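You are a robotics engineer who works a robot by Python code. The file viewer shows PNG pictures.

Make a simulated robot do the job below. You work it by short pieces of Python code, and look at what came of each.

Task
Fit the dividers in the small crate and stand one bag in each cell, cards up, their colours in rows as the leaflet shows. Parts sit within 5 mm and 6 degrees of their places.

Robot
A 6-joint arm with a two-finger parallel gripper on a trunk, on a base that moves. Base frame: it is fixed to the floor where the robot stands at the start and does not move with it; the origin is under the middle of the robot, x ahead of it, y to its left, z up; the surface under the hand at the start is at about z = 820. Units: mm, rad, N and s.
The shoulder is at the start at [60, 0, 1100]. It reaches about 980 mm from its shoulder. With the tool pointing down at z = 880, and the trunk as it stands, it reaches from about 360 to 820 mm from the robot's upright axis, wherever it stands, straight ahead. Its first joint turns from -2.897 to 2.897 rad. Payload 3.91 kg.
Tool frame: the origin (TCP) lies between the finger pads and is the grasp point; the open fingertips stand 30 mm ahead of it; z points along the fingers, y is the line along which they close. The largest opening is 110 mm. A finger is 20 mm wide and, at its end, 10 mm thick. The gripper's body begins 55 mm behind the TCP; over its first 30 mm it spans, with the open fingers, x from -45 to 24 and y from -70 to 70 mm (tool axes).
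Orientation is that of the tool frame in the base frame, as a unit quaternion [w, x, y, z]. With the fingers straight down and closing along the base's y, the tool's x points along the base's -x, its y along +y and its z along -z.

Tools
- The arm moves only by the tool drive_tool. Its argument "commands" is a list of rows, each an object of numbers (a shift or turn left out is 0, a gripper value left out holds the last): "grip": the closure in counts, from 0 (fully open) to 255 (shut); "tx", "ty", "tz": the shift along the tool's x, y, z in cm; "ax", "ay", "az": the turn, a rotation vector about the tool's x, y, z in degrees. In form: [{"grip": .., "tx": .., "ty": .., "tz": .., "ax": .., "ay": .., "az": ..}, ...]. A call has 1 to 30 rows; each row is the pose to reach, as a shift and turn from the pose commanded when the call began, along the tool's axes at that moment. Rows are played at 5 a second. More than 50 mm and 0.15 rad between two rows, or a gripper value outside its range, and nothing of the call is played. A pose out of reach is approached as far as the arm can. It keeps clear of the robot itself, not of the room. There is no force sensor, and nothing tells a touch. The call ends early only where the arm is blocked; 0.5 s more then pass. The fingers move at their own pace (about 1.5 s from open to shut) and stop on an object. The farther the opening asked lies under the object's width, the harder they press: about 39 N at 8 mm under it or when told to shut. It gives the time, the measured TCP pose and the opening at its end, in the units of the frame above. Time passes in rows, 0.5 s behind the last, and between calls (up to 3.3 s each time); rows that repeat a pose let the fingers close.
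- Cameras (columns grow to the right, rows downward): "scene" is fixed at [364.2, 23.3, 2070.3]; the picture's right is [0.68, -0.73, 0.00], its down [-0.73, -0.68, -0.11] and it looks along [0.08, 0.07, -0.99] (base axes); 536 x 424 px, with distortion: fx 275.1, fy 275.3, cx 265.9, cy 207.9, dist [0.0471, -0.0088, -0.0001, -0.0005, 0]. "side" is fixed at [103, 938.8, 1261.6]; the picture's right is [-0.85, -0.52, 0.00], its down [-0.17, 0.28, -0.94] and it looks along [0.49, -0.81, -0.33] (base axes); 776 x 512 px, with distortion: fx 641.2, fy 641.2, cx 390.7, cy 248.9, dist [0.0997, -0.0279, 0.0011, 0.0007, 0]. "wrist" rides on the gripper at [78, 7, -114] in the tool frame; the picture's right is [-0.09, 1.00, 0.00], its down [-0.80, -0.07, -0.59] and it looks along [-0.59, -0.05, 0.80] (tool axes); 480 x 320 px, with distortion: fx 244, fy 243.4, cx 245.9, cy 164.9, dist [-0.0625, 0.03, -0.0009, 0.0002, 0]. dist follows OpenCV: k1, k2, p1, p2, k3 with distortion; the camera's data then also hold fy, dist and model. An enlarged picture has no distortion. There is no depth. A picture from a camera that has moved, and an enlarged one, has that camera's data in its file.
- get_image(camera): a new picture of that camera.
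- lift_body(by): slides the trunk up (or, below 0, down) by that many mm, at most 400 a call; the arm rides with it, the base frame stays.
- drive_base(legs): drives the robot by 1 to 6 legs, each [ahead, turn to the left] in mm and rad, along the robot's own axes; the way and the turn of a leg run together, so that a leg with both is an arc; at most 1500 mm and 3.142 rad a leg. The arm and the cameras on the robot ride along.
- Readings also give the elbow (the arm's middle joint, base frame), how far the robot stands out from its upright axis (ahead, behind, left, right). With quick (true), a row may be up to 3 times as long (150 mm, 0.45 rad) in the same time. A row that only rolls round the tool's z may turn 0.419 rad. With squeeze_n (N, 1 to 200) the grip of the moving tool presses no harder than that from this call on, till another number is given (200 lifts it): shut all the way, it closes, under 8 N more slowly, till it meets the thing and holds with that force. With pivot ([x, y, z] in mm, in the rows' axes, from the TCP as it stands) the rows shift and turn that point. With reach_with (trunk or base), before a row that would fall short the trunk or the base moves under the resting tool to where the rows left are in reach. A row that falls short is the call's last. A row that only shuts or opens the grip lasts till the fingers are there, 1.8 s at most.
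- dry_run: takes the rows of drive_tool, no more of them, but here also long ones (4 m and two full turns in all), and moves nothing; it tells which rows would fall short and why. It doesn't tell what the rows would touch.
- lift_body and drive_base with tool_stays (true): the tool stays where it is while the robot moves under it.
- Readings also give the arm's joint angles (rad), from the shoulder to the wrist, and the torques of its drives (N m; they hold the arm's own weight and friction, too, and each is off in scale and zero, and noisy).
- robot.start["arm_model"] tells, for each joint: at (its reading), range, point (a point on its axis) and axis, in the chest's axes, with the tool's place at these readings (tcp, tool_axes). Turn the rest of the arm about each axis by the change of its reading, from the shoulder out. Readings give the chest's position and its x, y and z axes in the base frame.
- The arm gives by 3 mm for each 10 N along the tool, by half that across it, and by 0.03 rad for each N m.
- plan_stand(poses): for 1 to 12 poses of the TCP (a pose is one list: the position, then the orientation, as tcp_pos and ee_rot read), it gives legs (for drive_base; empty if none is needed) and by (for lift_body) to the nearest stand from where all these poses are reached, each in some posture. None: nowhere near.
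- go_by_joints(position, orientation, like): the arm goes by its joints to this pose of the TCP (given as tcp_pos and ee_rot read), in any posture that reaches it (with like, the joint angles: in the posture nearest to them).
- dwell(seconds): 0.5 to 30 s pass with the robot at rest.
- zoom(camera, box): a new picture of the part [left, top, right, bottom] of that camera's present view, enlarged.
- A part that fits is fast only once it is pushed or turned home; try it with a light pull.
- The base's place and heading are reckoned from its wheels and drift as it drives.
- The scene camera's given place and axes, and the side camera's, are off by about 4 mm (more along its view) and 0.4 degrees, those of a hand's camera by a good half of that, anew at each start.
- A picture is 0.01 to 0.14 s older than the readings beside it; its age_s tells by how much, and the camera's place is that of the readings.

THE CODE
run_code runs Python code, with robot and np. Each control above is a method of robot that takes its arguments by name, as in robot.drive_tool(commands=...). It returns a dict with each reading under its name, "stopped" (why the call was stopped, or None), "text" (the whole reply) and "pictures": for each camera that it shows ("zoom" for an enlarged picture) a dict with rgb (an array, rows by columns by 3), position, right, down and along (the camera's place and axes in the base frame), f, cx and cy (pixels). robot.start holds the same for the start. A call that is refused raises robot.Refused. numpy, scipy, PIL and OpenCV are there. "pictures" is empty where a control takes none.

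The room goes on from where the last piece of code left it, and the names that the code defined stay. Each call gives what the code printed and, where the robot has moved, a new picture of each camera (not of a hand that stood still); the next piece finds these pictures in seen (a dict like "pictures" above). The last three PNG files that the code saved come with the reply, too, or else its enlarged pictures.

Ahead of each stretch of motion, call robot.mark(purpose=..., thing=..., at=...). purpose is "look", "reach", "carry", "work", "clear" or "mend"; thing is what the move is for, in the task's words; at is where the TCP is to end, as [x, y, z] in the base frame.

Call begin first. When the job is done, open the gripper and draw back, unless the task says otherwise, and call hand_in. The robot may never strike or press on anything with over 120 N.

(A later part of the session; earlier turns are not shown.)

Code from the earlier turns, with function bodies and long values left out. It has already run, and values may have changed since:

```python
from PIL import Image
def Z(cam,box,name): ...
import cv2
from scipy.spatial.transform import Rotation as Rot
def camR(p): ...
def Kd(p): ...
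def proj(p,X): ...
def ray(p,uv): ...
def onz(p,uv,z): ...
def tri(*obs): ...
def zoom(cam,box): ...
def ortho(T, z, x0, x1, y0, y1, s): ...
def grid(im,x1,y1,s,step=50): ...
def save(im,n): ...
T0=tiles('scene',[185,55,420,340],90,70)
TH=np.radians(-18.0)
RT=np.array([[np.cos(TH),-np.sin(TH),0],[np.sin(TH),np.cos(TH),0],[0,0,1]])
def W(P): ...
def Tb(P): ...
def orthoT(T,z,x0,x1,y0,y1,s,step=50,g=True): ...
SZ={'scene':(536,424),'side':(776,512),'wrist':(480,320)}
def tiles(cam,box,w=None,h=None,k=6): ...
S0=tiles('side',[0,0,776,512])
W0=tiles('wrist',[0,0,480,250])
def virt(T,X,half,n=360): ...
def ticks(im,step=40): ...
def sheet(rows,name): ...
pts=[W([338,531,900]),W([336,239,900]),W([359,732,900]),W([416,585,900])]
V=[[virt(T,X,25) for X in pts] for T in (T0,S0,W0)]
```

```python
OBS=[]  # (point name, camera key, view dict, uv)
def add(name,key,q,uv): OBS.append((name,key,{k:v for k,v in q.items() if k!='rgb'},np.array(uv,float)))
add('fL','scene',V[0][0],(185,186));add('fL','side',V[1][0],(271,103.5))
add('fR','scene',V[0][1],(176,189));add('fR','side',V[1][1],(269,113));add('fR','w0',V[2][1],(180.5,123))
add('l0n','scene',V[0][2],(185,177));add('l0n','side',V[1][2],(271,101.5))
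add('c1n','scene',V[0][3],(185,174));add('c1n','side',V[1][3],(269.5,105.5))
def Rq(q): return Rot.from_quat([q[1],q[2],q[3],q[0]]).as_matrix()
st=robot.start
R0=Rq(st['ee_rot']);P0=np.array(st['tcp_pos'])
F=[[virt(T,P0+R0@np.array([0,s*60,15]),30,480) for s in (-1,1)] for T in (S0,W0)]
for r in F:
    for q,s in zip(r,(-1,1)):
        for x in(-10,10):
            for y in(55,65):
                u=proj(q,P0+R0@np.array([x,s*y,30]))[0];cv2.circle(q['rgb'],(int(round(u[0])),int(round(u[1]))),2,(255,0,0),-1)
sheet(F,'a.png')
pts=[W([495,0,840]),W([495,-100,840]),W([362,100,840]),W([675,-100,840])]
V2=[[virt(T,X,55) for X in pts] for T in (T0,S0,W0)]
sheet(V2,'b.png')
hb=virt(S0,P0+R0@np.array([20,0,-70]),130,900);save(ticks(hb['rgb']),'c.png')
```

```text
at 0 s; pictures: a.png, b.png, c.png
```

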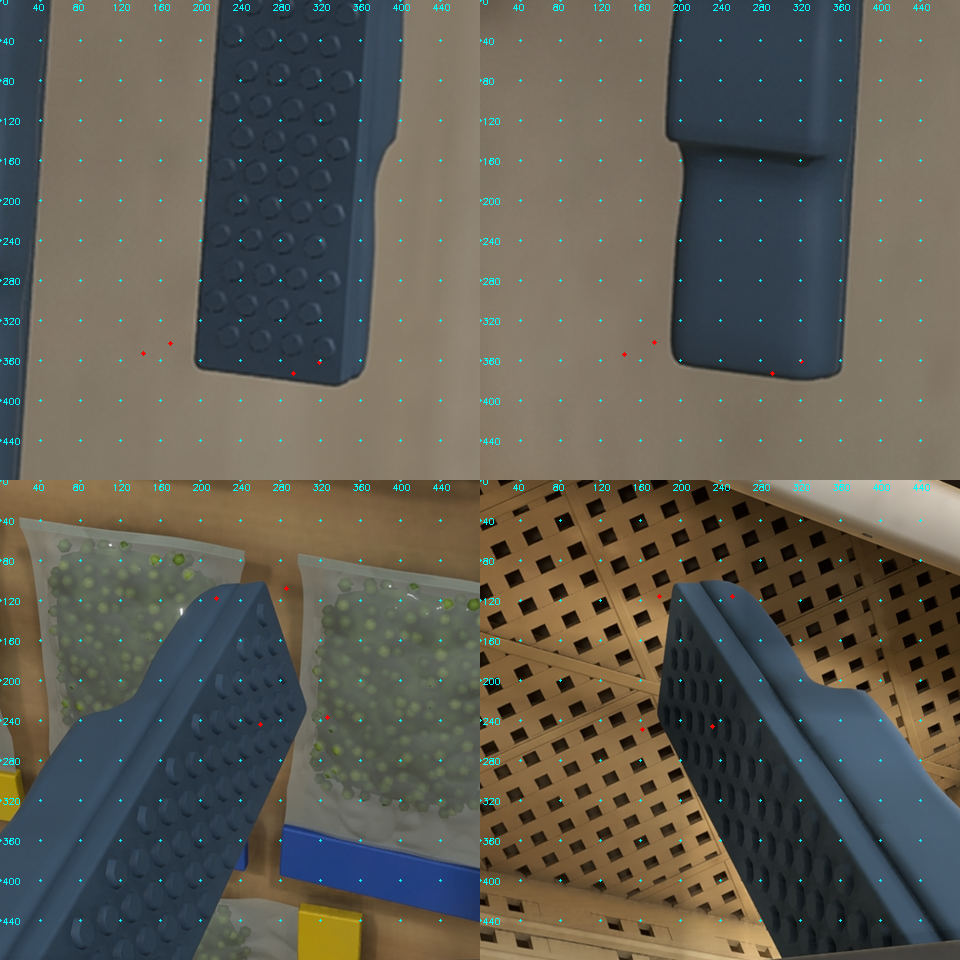

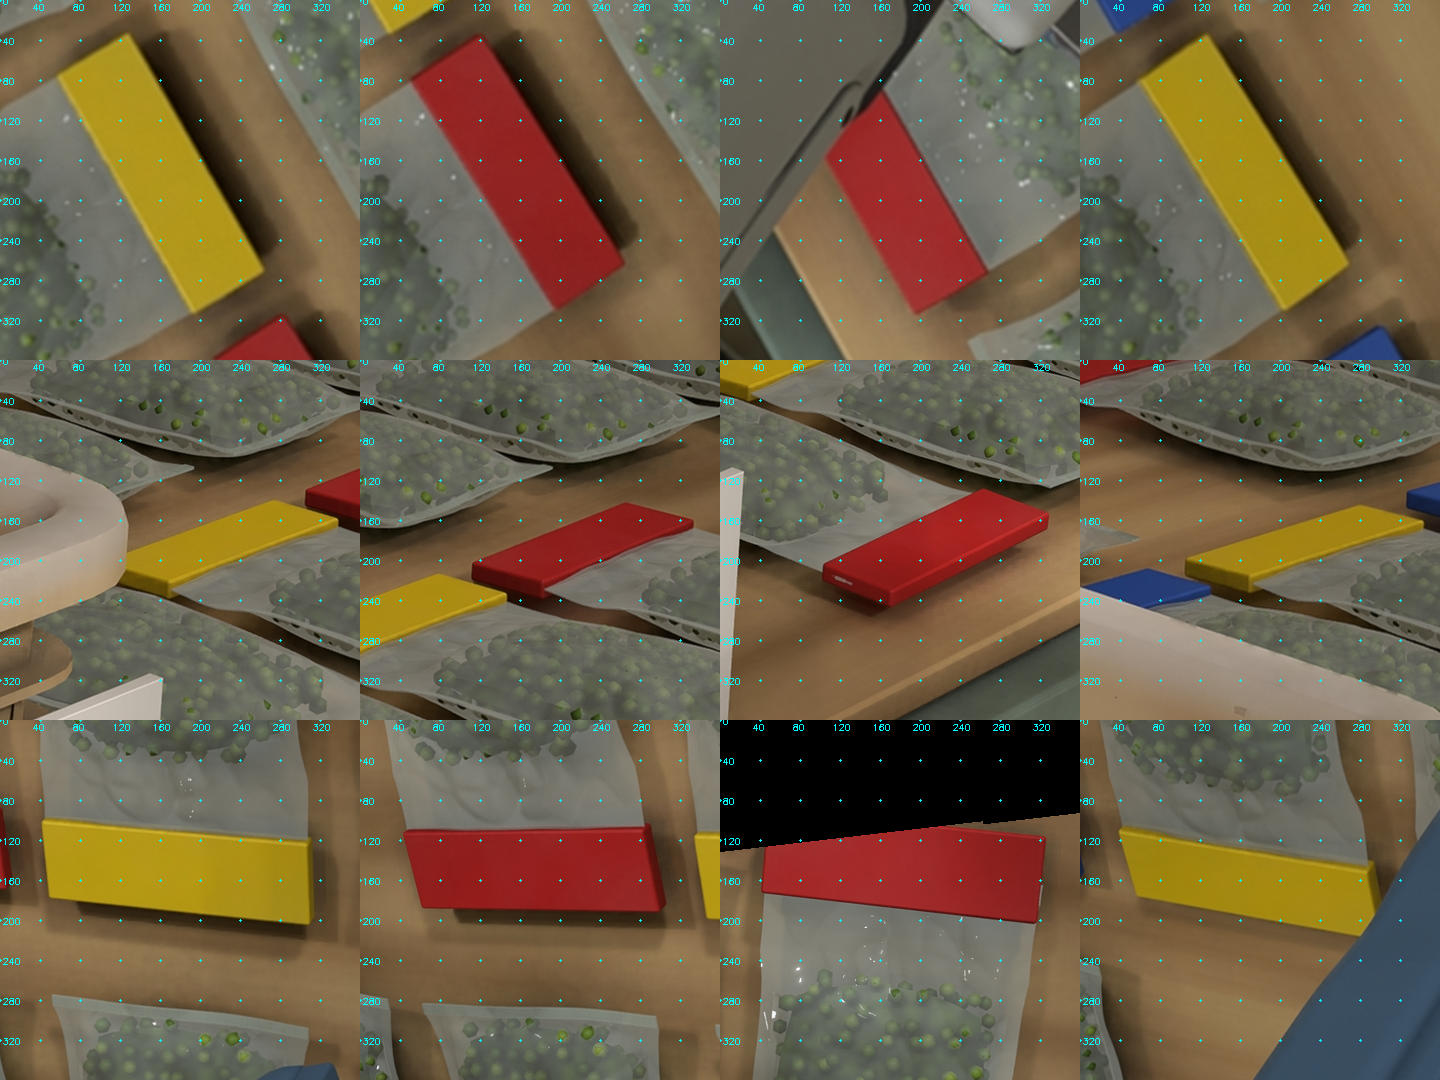

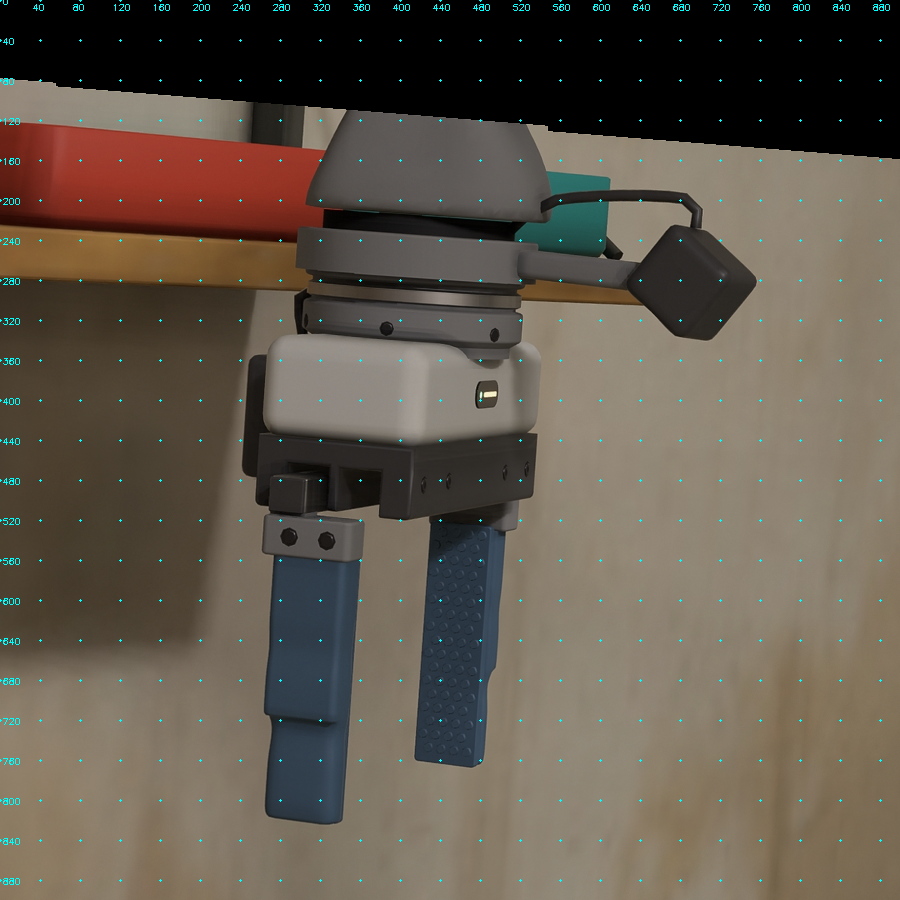

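```python
D={0:('Y1',dict(nl=(57,75),fl=(127,33),fr=(264,271),nr=(194,314)),dict(fr=(273,140),nr=(338,158),nl=(167,222)),dict(nr=(43,103),nl=(308,122),fl=(308,204),fr=(50,176))),
1:('R1',dict(nl=(51,79),fl=(119,34),fr=(265,265),nr=(198,311)),dict(fl=(112,204),fr=(265,142),nr=(333,159),nl=(182,222)),dict(nr=(44,112),nl=(283,109),fl=(299,191),fr=(63,187))),
2:('R2',dict(nl=(105,157),nr=(196,315),fr=(269,273)),dict(fl=(103,203),nl=(170,231),nr=(328,154),fr=(263,128)),dict(fr=(42,172),fl=(315,203),nl=(325,117))),
3:('Y2',dict(nl=(59,80),fl=(127,34),fr=(269,264),nr=(204,310)),dict(fl=(106,201),nl=(170,216),nr=(343,161),fr=(280,145)),dict(nr=(40,112),nl=(286,146),fr=(57,175)))}
for i,(n,*ds) in D.items():
    for j,key in enumerate(('scene','side','w0')):
        for c,uv in ds[j].items(): add(n+c,key,V2[j][i],uv)
pts=[W([548,212,885]),W([548,507,885]),W([596,305,908]),W([596,475,908])]
V3=[[virt(T,X,25) for X in pts] for T in (T0,S0,W0)]
sheet(V3,'a.png')
pts=[W([650,732,903]),W([650,644,903]),W([592,585,903]),W([359,732,822])]
V4=[[virt(T,X,25) for X in pts] for T in (T0,S0)]
pts=[W([336,434,900]),W([336,336,900]),W([336,531,822]),W([336,239,822])]
V5=[[virt(T,X,25) for X in pts] for T in (T0,S0,W0)]
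sheet(V4,'b.png');sheet(V5,'c.png')
```

```text
at 0 s; pictures: a.png, b.png, c.png
```

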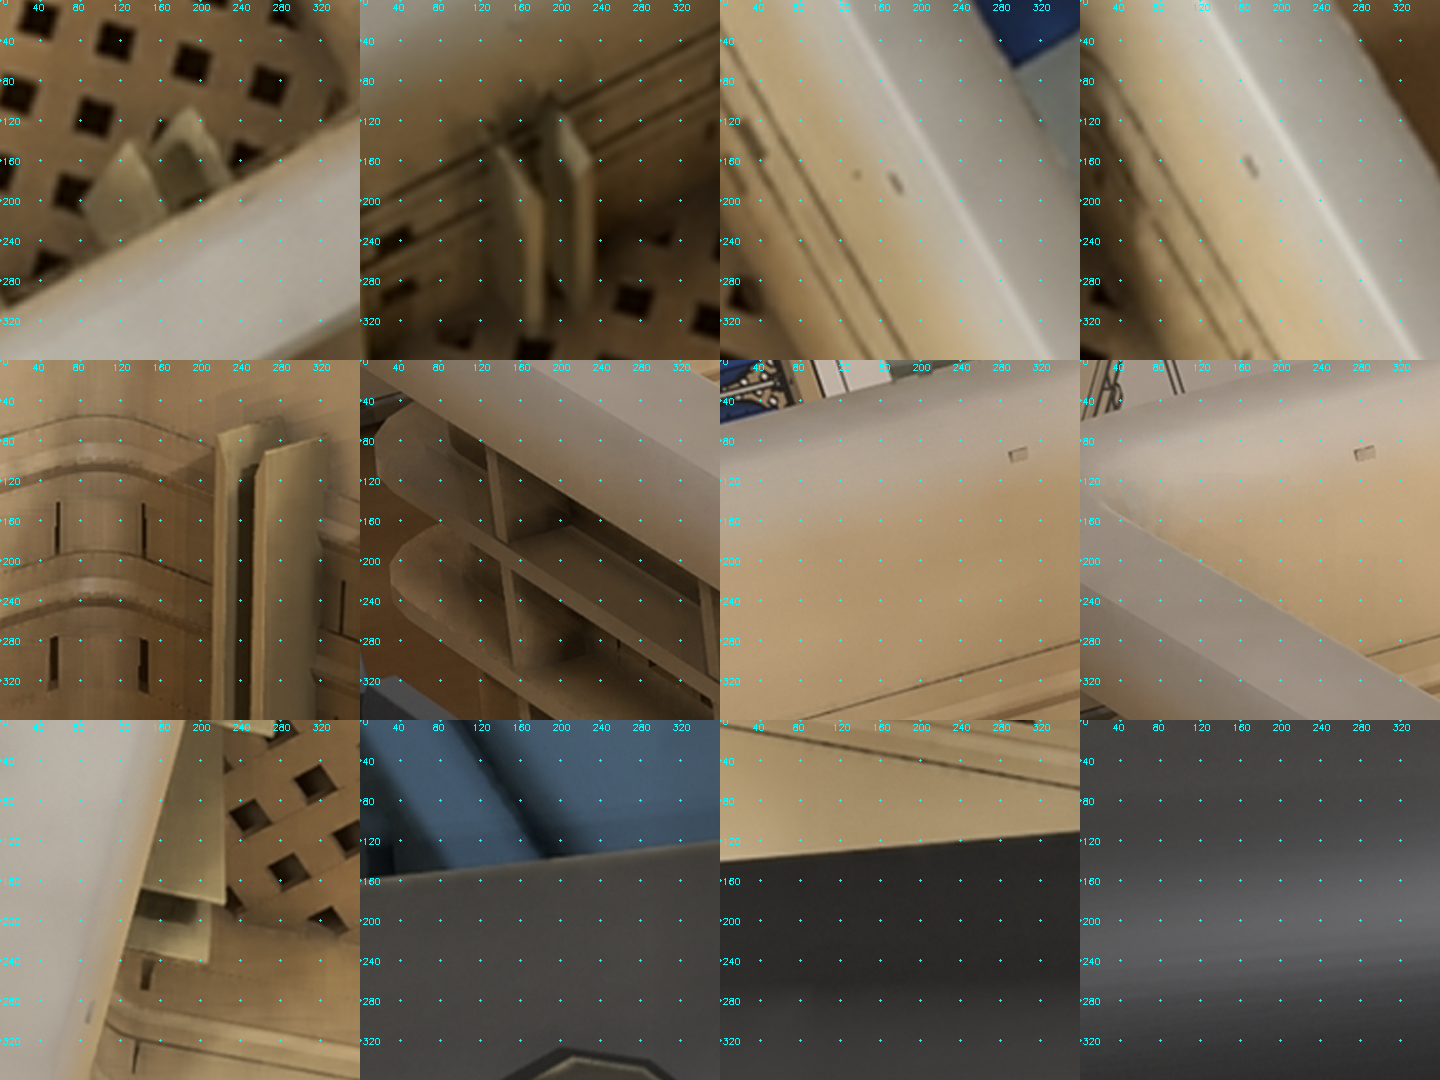

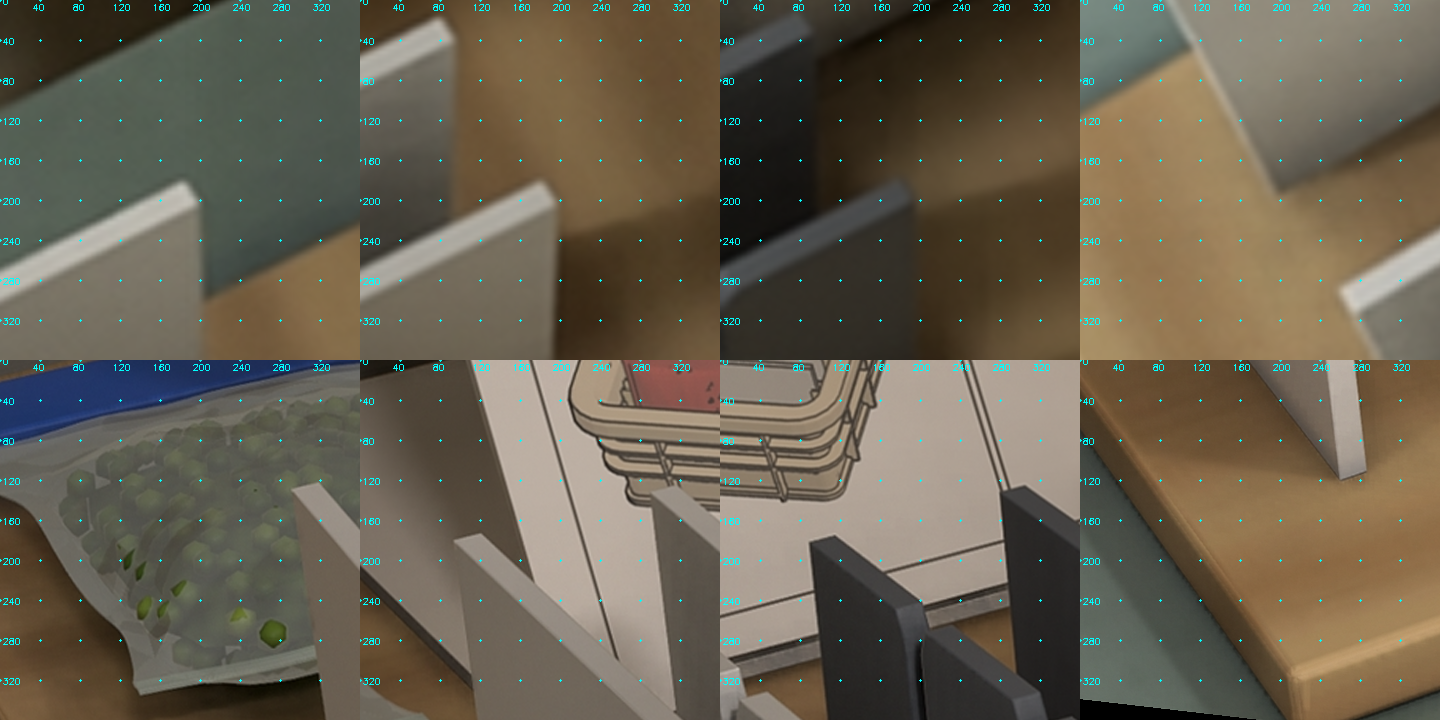

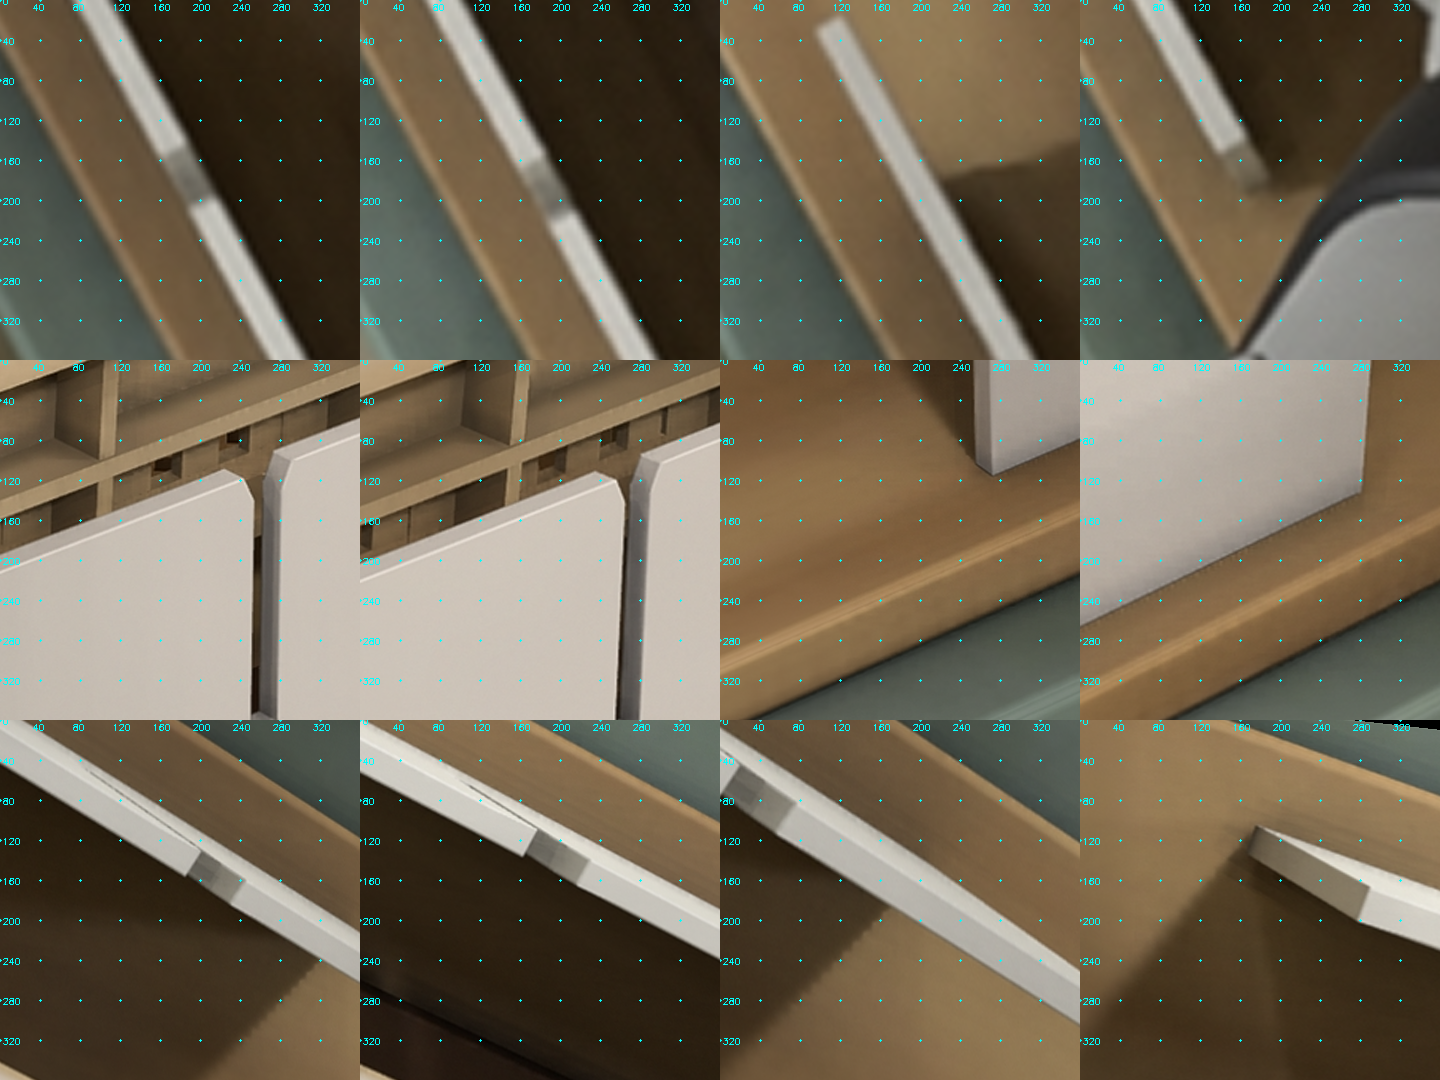

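```python
add('g3Rf','scene',V3[0][0],(189,107));add('g3Rf','side',V3[1][0],(219,74));add('g3Rf','w0',V3[2][0],(208,241))
add('g3Rn','scene',V3[0][0],(127,141));add('g3Rn','side',V3[1][0],(265,91));add('g3Rn','w0',V3[2][0],(224,182))
add('m3','scene',V3[0][2],(176,183));add('m3','side',V3[1][2],(298,95))
add('m0','scene',V3[0][3],(171,166));add('m0','side',V3[1][3],(285,94))
add('l0f','scene',V4[0][0],(192,192));add('l0f','side',V4[1][0],(303,125))
add('l2f','scene',V4[0][1],(189,191));add('l2f','side',V4[1][1],(302,128))
add('c1f','scene',V4[0][2],(184,189));add('c1f','side',V4[1][2],(294,128))
add('l0nb','scene',V4[0][3],(190,178));add('l0nb','side',V4[1][3],(273,115))
add('s0L','scene',V5[0][0],(175,151));add('s0L','side',V5[1][0],(233,114));add('s0L','w0',V5[2][0],(240,172))
add('s0R','scene',V5[0][0],(203,205));add('s0R','side',V5[1][0],(283,96));add('s0R','w0',V5[2][0],(193,141))
add('s1L','scene',V5[0][1],(170,161));add('s1L','side',V5[1][1],(245,117));add('s1L','w0',V5[2][1],(224,152))
add('s1R','scene',V5[0][1],(200,216));add('s1R','side',V5[1][1],(291,98));add('s1R','w0',V5[2][1],(170,123))
add('fLb','side',V5[1][2],(264,109))
add('fRb','side',V5[1][3],(271,127));add('fRb','w0',V5[2][3],(172,120));add('fRb','scene',V5[0][3],(177,188))
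TOOL=[] # (tool point fn, camera key, view, uv, hand key)
def addt(pt,key,q,uv,hk): TOOL.append((np.array(pt,float),key,{k:v for k,v in q.items() if k!='rgb'},np.array(uv,float),hk))
addt([10,-55,30],'w0',F[1][0],(263,102),'w0');addt([-10,-55,30],'w0',F[1][0],(306,230),'w0')
addt([10,55,30],'w0',F[1][1],(194,103),'w0');addt([-10,55,30],'w0',F[1][1],(177,233),'w0')
addt([-10,-55,30],'side',F[0][0],(193,367),'w0');addt([10,-55,30],'side',F[0][0],(340,386),'w0')
HAND={'w0':(P0.copy(),R0.copy())}
from scipy.optimize import least_squares
CAL={'scene':np.zeros(6),'side':np.zeros(6),'wrist':np.zeros(6)}
BASEC={'scene':st['pictures']['scene'],'side':st['pictures']['side']}
WC={'w0':st['pictures']['wrist']}
def corr(q,c0,d,h=None):
    # d: shift (3) and turn (3) in the axes of the camera c0; h: shift and turn of the hand in base axes about camera
    Rc=camR(c0).T
    Rd=Rot.from_rotvec(Rc@d[3:]).as_matrix();pos=q['position']+Rc@d[:3]
    if h is not None:
        Rd=Rot.from_rotvec(h[3:]).as_matrix()@Rd;pos=pos+h[:3]
    return dict(q,position=pos,right=Rd@q['right'],down=Rd@q['down'],along=Rd@q['along'])
PTS={}
CONS=[]
def BA(verbose=True):
    global CAL,HC,PTS,GAPD
    names=sorted({o[0] for o in OBS});wk=sorted(WC)
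    X0=[]
    for n in names:
        ob=[(o[2],o[3]) for o in OBS if o[0]==n]
        X0.append(PTS[n] if n in PTS else (tri(*ob)[0] if len(ob)>1 else onz(ob[0][0],ob[0][1],825)[0]))
    nc=19+6*len(wk);ix={n:i for i,n in enumerate(names)}
    rays=[ray(o[2],o[3])[0] for o in OBS];raysT=[ray(o[2],o[3])[0] for o in TOOL]
    def unpack(x): return dict(scene=x[:6],side=x[6:12],wrist=x[12:18]),x[18],{k:x[19+6*i:25+6*i] for i,k in enumerate(wk)},x[nc:].reshape(-1,3)
    def res(x,show=False):
        C,g,H,X=unpack(x);r=[];TR={}
        for key in ['scene','side']+wk:
            c0=BASEC[key] if key in BASEC else WC[key];d=C[key] if key in BASEC else C['wrist'];Rc=camR(c0).T
            Rd=Rot.from_rotvec(Rc@d[3:]).as_matrix();pos=c0['position']+Rc@d[:3]
            if key in H: Rd=Rot.from_rotvec(H[key][3:]).as_matrix()@Rd;pos=pos+H[key][:3]
            TR[key]=(Rd,pos)
        for o,v in zip(OBS,rays):
            Rd,pos=TR[o[1]];e=np.cross(Rd@v,X[ix[o[0]]]-pos);r+=list(e/0.35)
            if show and np.linalg.norm(e)>0.6: print(o[0],o[1],np.linalg.norm(e).round(2))
        for o,v in zip(TOOL,raysT):
            Rd,pos=TR[o[1]];hp,hR=HAND[o[4]];p=o[0].copy();p[1]+=np.sign(p[1])*g
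            Xw=hp+hR@p;h=H[o[4]];c=WC[o[4]]['position'];Xw=c+Rot.from_rotvec(h[3:]).as_matrix()@(Xw-c)+h[:3]
            e=np.cross(Rd@v,Xw-pos);r+=list(e/0.4)
            if show: print('tool',o[0],o[1],np.linalg.norm(e).round(2))
        for k in('scene','side'): r+=list(C[k]/np.array([4,4,8,.006,.006,.006]))
        r+=list(C['wrist']/np.array([2,2,4,.003,.003,.003]));r.append((g-0.7)/0.5)
        for k in wk: r+=list(H[k]/np.array([.6,.6,.6,.0012,.0012,.0012]))
        for c in CONS: r+=list(np.atleast_1d(c(lambda n:X[ix[n]])))
        return np.array(r)
    x0=np.r_[CAL['scene'],CAL['side'],CAL['wrist'],0.7,np.zeros(6*len(wk)),np.ravel(X0)]
    s=least_squares(res,x0,x_scale=np.r_[([1]*3+[.002]*3)*3,1,([1]*3+[.002]*3)*len(wk),np.ones(3*len(names))],loss='soft_l1',f_scale=2)
    CAL,GAPD,HC,X=unpack(s.x);PTS={n:X[ix[n]] for n in names}
    if verbose:
        res(s.x,True);print('cost',s.cost,'gap',GAPD)
        for k,v in list(CAL.items())+list(HC.items()): print(k,v[:3].round(1),np.degrees(v[3:]).round(2))
    return s
CONS+=[lambda P:(P('fL')-P('fLb'))[:2]/0.3,lambda P:(P('fR')-P('fRb'))[:2]/0.3,
 lambda P:[(P(n)[2]-P('fL')[2])/0.3 for n in('fR','l0n','l0f','l2f','s0L','s0R','s1L','s1R')],
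 lambda P:(P('c1n')[2]-P('c1f')[2])/0.3,lambda P:(P('fLb')[2]-P('fRb')[2])/0.3,
 lambda P:(np.linalg.norm(P('fL')-P('fR'))-np.linalg.norm(P('l0n')-P('l0f')))/0.4]
s=BA()
np.set_printoptions(suppress=True,precision=2,linewidth=150)
for n,X in PTS.items(): print(n,Tb(X).round(1))
```

```text
R2nl scene 27.33
R2nl side 0.92
R2nl w0 0.83
Y2nl w0 0.83
tool [ 10. -55.  30.] w0 0.51
tool [-10. -55.  30.] w0 0.06
tool [10. 55. 30.] w0 0.28
tool [-10.  55.  30.] w0 0.63
tool [-10. -55.  30.] side 0.34
tool [ 10. -55.  30.] side 0.16
cost 218.24125828317034 gap 0.972991987202527
scene [-1.1  5.3  8.3] [ 0.06 -0.08  0.16]
side [ 0.8 -1.4  2. ] [ 0.05 -0.36 -0.  ]
wrist [0.3 0.8 4.5] [-0.03  0.06  0.15]
w0 [0.1 0.1 0. ] [ 0.01 -0.    0.  ]
R1fl [494.8 -51.3 846.5]
R1fr [ 497.4 -134.8  846.2]
R1nl [469.9 -52.  847.3]
R1nr [ 472.4 -135.6  846.9]
R2fl [366.1 144.5 847. ]
R2fr [366.6  61.5 847.2]
R2nl [340.9 143.6 845.8]
R2nr [341.5  61.3 846.1]
Y1fl [496.5  46.4 848.5]
Y1fr [496.6 -37.  846.1]
Y1nl [472.1  46.4 847. ]
Y1nr [471.8 -36.9 847.1]
Y2fl [674.4 -53.2 845.6]
Y2fr [ 676.7 -136.   846.2]
Y2nl [648.6 -53.7 847. ]
Y2nr [ 651.8 -136.5  846.9]
c1f [584.9 574.6 912.8]
c1n [412.6 575.9 912.7]
fL [335.  521.6 912.6]
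fLb [335.  521.6 833.3]
fR [331.2 235.  912.7]
fRb [331.2 235.1 833.3]
g3Rf [545.  216.3 904.8]
g3Rn [535.4 216.4 904.8]
l0f [643.3 718.7 912.6]
l0n [356.8 720.4 912.6]
l0nb [357.1 720.9 833.2]
l2f [642.6 632.1 912.6]
m0 [587.1 468.1 924. ]
m3 [586.  299.2 924.1]
s0L [333.8 431.6 912.7]
s0R [333.5 422.6 912.6]
s1L [332.5 334.1 912.6]
s1R [332.3 325.1 912.7]
at 0 s; pictures: none, as the robot has not moved
```

```python
OBS[:]=[o for o in OBS if not(o[0]=='R2nl' and o[1]=='scene')]
s=BA()
def cc(T,key):
    if key in BASEC: return [corr(q,BASEC[key],CAL[key]) for q in T]
    return [corr(q,WC[key],CAL['wrist'],HC.get(key)) for q in T]
TA=tiles('scene',[230,0,536,400],k=3)
Tc=cc(T0,'scene');Sc=cc(S0,'side');TAc=cc(TA,'scene')
for n in ('fL','fLb','fR','l0n','l0f','c1n','c1f','g3Rf','g3Rn','m0','m3'): print(n,Tb(PTS[n]).round(1))
save(orthoT(TAc,1200,500,1100,-700,900,0.9),'a.png')
q=virt(Sc,W([880,600,960]),300,1100);save(ticks(q['rgb']),'b.png');qa=q
q=virt(Sc,W([850,-50,1000]),380,1100);save(ticks(q['rgb']),'c.png');qb=q
```

```text
Y2nl w0 0.79
tool [ 10. -55.  30.] w0 0.48
tool [-10. -55.  30.] w0 0.05
tool [10. 55. 30.] w0 0.26
tool [-10.  55.  30.] w0 0.58
tool [-10. -55.  30.] side 0.31
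tool [ 10. -55.  30.] side 0.12
cost 24.385673506634724 gap 1.1873399883611175
scene [-0.4  4.3  2.9] [ 0.01 -0.11  0.16]
side [-0.2 -0.6 -2.2] [ 0.05 -0.34  0.  ]
wrist [0.4 0.8 3.8] [-0.05  0.02  0.15]
w0 [0.1 0.  0. ] [ 0.01 -0.01 -0.  ]
fL [334.9 523.1 911.6]
fLb [334.9 523.1 831.9]
fR [331.  235.1 911.7]
l0n [356.8 722.9 911.6]
l0f [644.8 721.1 911.6]
c1n [412.8 577.7 911.7]
c1f [586.1 576.3 911.8]
g3Rf [545.9 216.2 903.7]
g3Rn [536.3 216.3 903.8]
m0 [588.3 469.2 923.1]
m3 [587.2 299.5 923.1]
at 0 s; pictures: a.png, b.png, c.png
```

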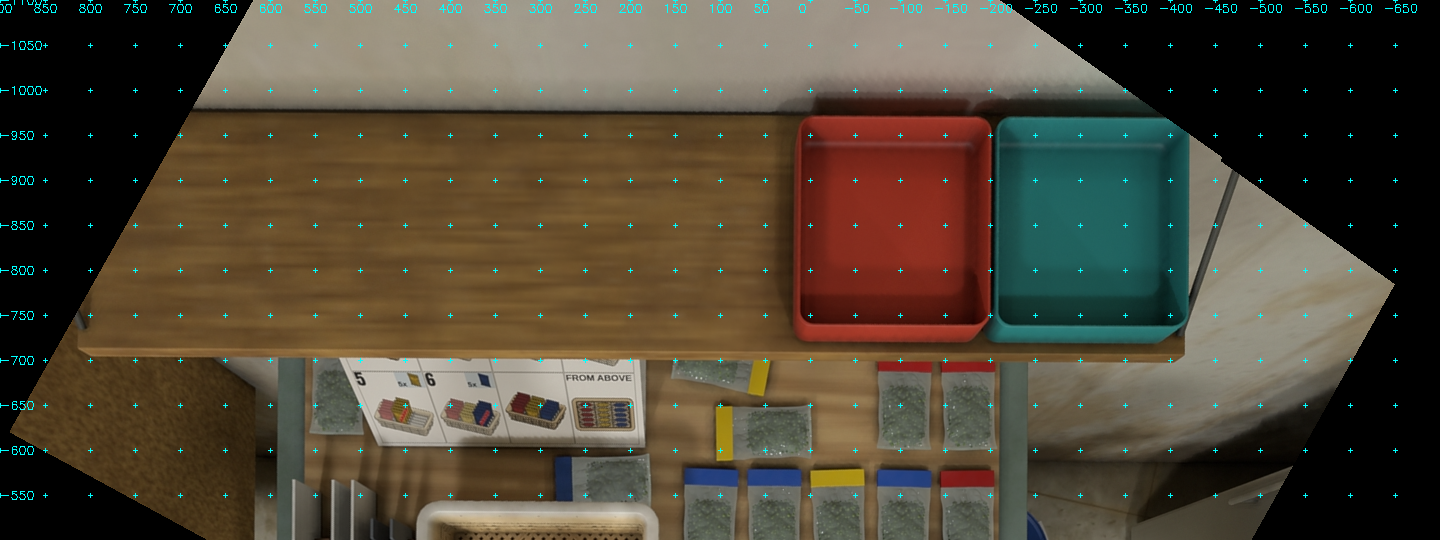

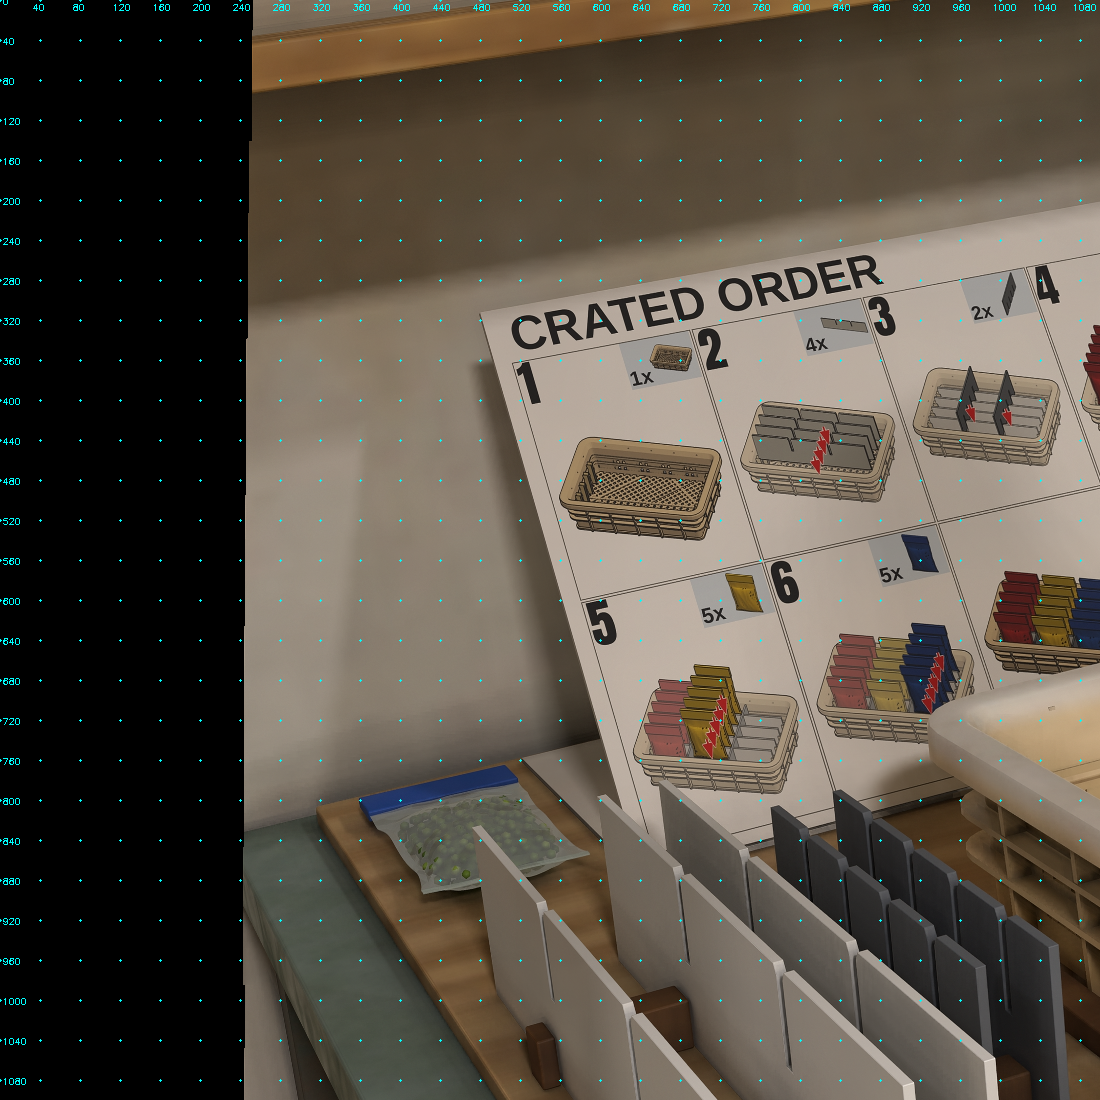

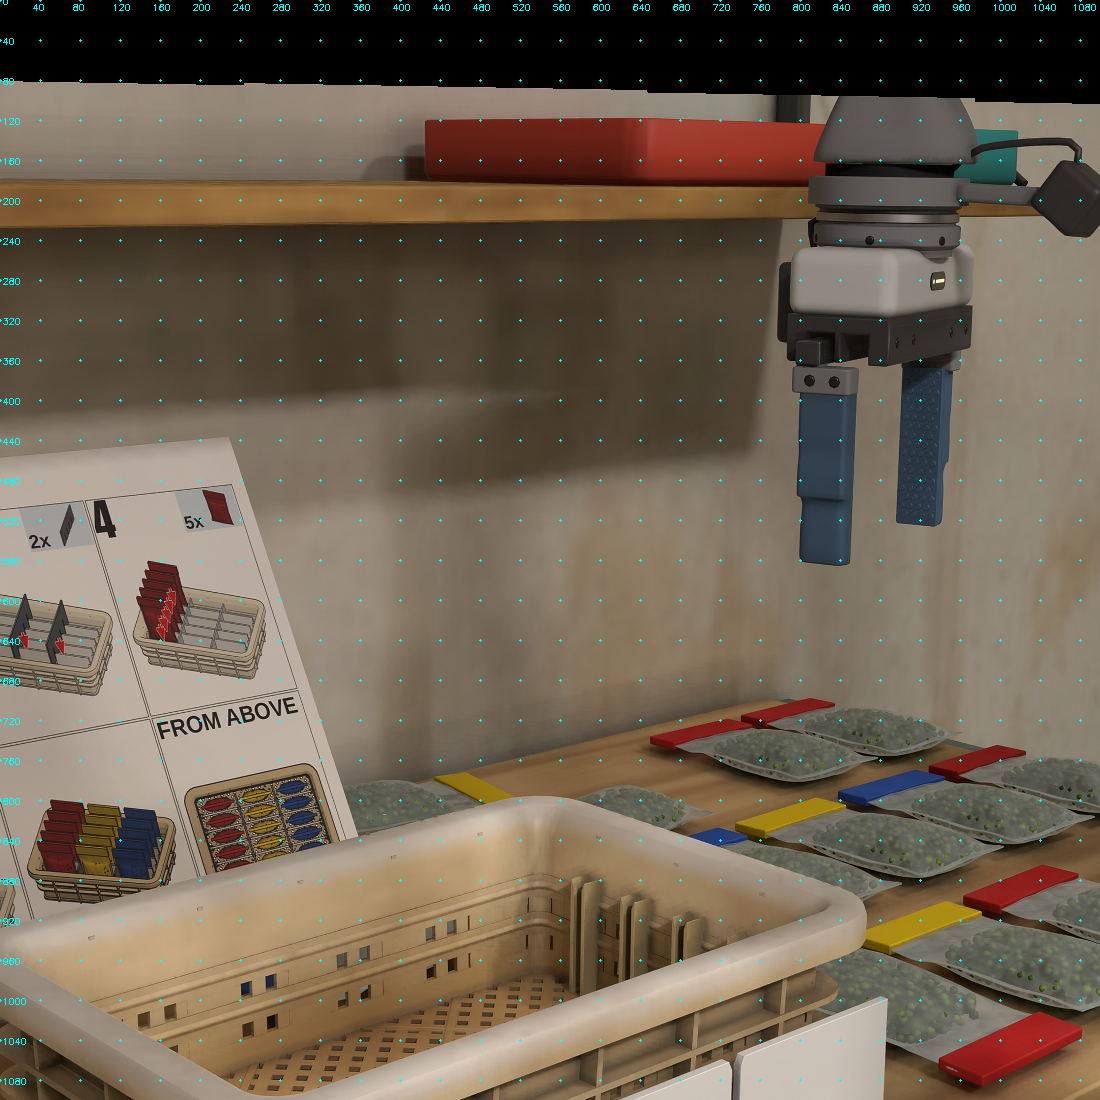

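```python
def onu(p,uv,u):
    v=Tb(ray(p,uv));o=Tb(p['position']);t=(u-o[0])/v[:,0];return o+v*t[:,None]
print('scene cam',Tb(Tc[0]['position']))
for u in(690,700,710):
    print(u,onu(qb,[(100,181),(100,226),(700,186),(700,219)],u).round(0).tolist(),onu(qa,[(260,37),(260,91)],u).round(0).tolist())
o=Tb(Tc[0]['position'])
for z in (1200,1220,1240): print(z,[round(o[0]+(u-o[0])*(o[2]-z)/(o[2]-1200)) for u in(702,710,976)])
print('board back corner',Tb(onz(qa,[(317,806)],832)),Tb(onz(qb,[(780,699),(480,763)],832)))
print('blue card',Tb(onz(qa,[(360,798),(506,765),(518,777),(372,811)],847)))
print('blue bottom',Tb(onz(qa,[(422,893),(589,853)],845)))
print('leaflet base',Tb(onz(qa,[(522,760)],834)))
print('red cards',Tb(onz(qb,[(650,735),(730,719),(742,712),(812,698),(835,703)],847)))
print('yellow',Tb(onz(qb,[(436,777),(465,772)],847)))
# leaflet top corner: plane through bottom edge u~718
for u in (840,860,880): print('leaflet top',onu(qa,[(480,314)],u),onu(qb,[(229,437)],u))
AM=st['arm_model']
AP=np.array(AM['point']);AA=np.array(AM['axis']);AT=np.array(AM['at']);RNG=np.array(AM['range'])
def fk(q,full=False):
    R=np.eye(3);t=np.zeros(3);pts=[];ax=[]
    for i in range(7):
        pts.append(R@AP[i]+t);ax.append(R@AA[i])
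        if i==2: continue
        Ri=Rot.from_rotvec(AA[i]/np.linalg.norm(AA[i])*(q[i]-AT[i])).as_matrix()
        t=R@(AP[i]-Ri@AP[i])+t;R=R@Ri
    p=R@np.array(AM['tcp'])+t;Rt=R@np.array(AM['tool_axes']).T
    return (p,Rt,np.array(pts),np.array(ax)) if full else (p,Rt)
print(fk(np.zeros(7),True))
save(orthoT(Tc,847,270,900,-400,800,1.2),'a.png')
im=Image.fromarray(st['pictures']['scene']['rgb']).resize((1072,848),Image.LANCZOS);im.save('b.png')
```

```text
scene cam [ 336.9   131.4  2066.95]
690 [[690.0, 394.0, 1251.0], [690.0, 395.0, 1230.0], [690.0, -21.0, 1250.0], [690.0, -22.0, 1230.0]] [[690.0, 751.0, 1252.0], [690.0, 755.0, 1230.0]]
700 [[700.0, 388.0, 1251.0], [700.0, 388.0, 1230.0], [700.0, -32.0, 1250.0], [700.0, -32.0, 1230.0]] [[700.0, 749.0, 1251.0], [700.0, 753.0, 1230.0]]
710 [[710.0, 382.0, 1251.0], [710.0, 382.0, 1230.0], [710.0, -42.0, 1250.0], [710.0, -43.0, 1230.0]] [[710.0, 747.0, 1251.0], [710.0, 751.0, 1230.0]]
1200 [702, 710, 976]
1220 [694, 701, 961]
1240 [685, 693, 947]
board back corner [[918.07 742.83 832.  ]] [[ 901.04 -359.35  832.  ]
 [ 919.44  -48.52  832.  ]]
blue card [[875.84 726.01 847.  ]
 [872.15 643.55 847.  ]
 [850.68 643.55 847.  ]
 [853.27 725.   847.  ]]
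blue bottom [[739.47 729.15 845.  ]
 [735.84 644.29 845.  ]]
leaflet base [[907.13 624.54 834.  ]]
red cards [[ 854.88 -159.04  847.  ]
 [ 847.34 -238.6   847.  ]
 [ 855.42 -261.27  847.  ]
 [ 848.57 -336.66  847.  ]
 [ 826.56 -338.45  847.  ]]
yellow [[874.46  30.91 847.  ]
 [870.7    7.9  847.  ]]
leaflet top [[ 840.    632.15 1100.2 ]] [[ 840.    220.56 1100.48]]
leaflet top [[ 860.    626.46 1097.05]] [[ 860.    206.91 1097.33]]
leaflet top [[ 880.    620.77 1093.9 ]] [[ 880.    193.25 1094.19]]
(array([ 59.97,  -0.11, 975.17]), array([[ 1., -0.,  0.],
       [ 0.,  1., -0.],
       [-0.,  0.,  1.]]), array([[  59.9 ,    0.  , -159.8 ],
       [  59.9 ,   -0.  ,    0.2 ],
       [  59.91,   -0.03,  120.2 ],
       [  97.71,   -0.09,  400.16],
       [  59.9 ,   -0.08,  518.56],
       [  59.93,   -0.11,  770.17],
       [  59.95,   -0.11,  840.17]]), array([[ 0.,  0., -1.],
       [-0.,  1.,  0.],
       [ 0.,  0.,  0.],
       [-0.,  1.,  0.],
       [-0.,  0.,  1.],
       [-0.,  1.,  0.],
       [ 0., -0.,  1.]]))
at 0 s; pictures: a.png, b.png
```

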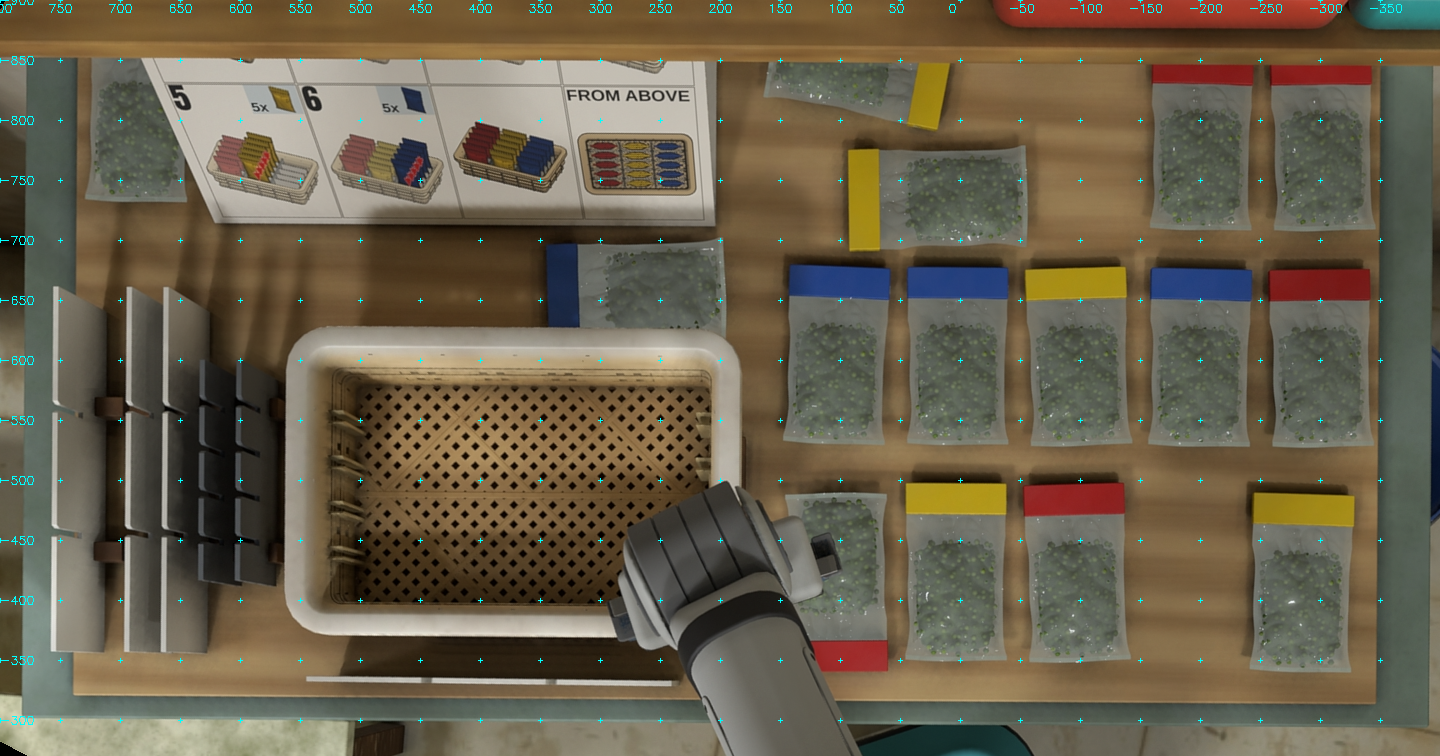

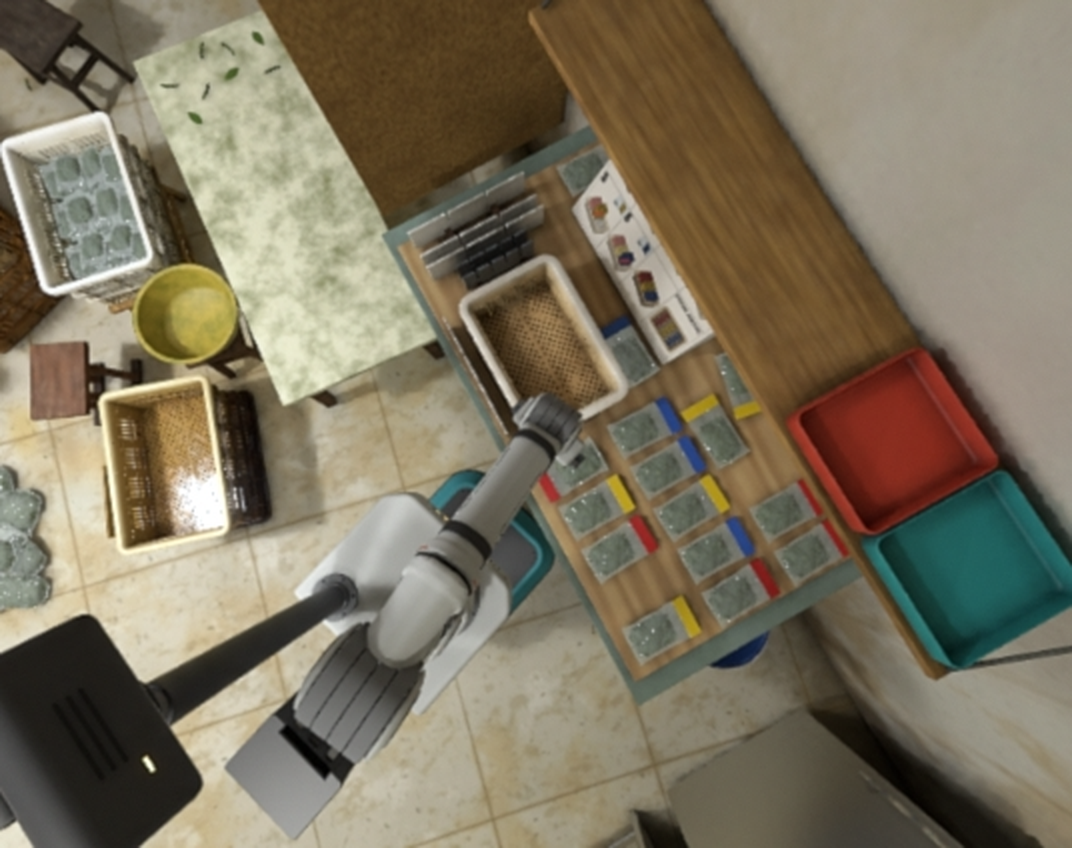

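```python
TB=cc(tiles('scene',[100,190,300,424],k=3),'scene')
a=grid(ortho(TB,940,-300,420,-400,400,1.1),420,400,1.1)
save(a,'a.png')
qc=virt(Sc,[130,100,750],260,900);save(ticks(qc['rgb']),'b.png')
qd=virt(Sc,W([430,520,880]),130,1100);save(ticks(qd['rgb']),'c.png')
print('bucket',Tb(onz(cc([st['pictures']['side']],'side')[0],[(600,495),(600,400),(460,487),(520,500)],0)))
```

```text
bucket [[ 586.43 -509.17   -0.  ]
 [ 857.03 -938.47    0.  ]
 [ 859.02 -228.12    0.  ]
 [ 715.46 -318.82    0.  ]]
at 0 s; pictures: a.png, b.png, c.png
```

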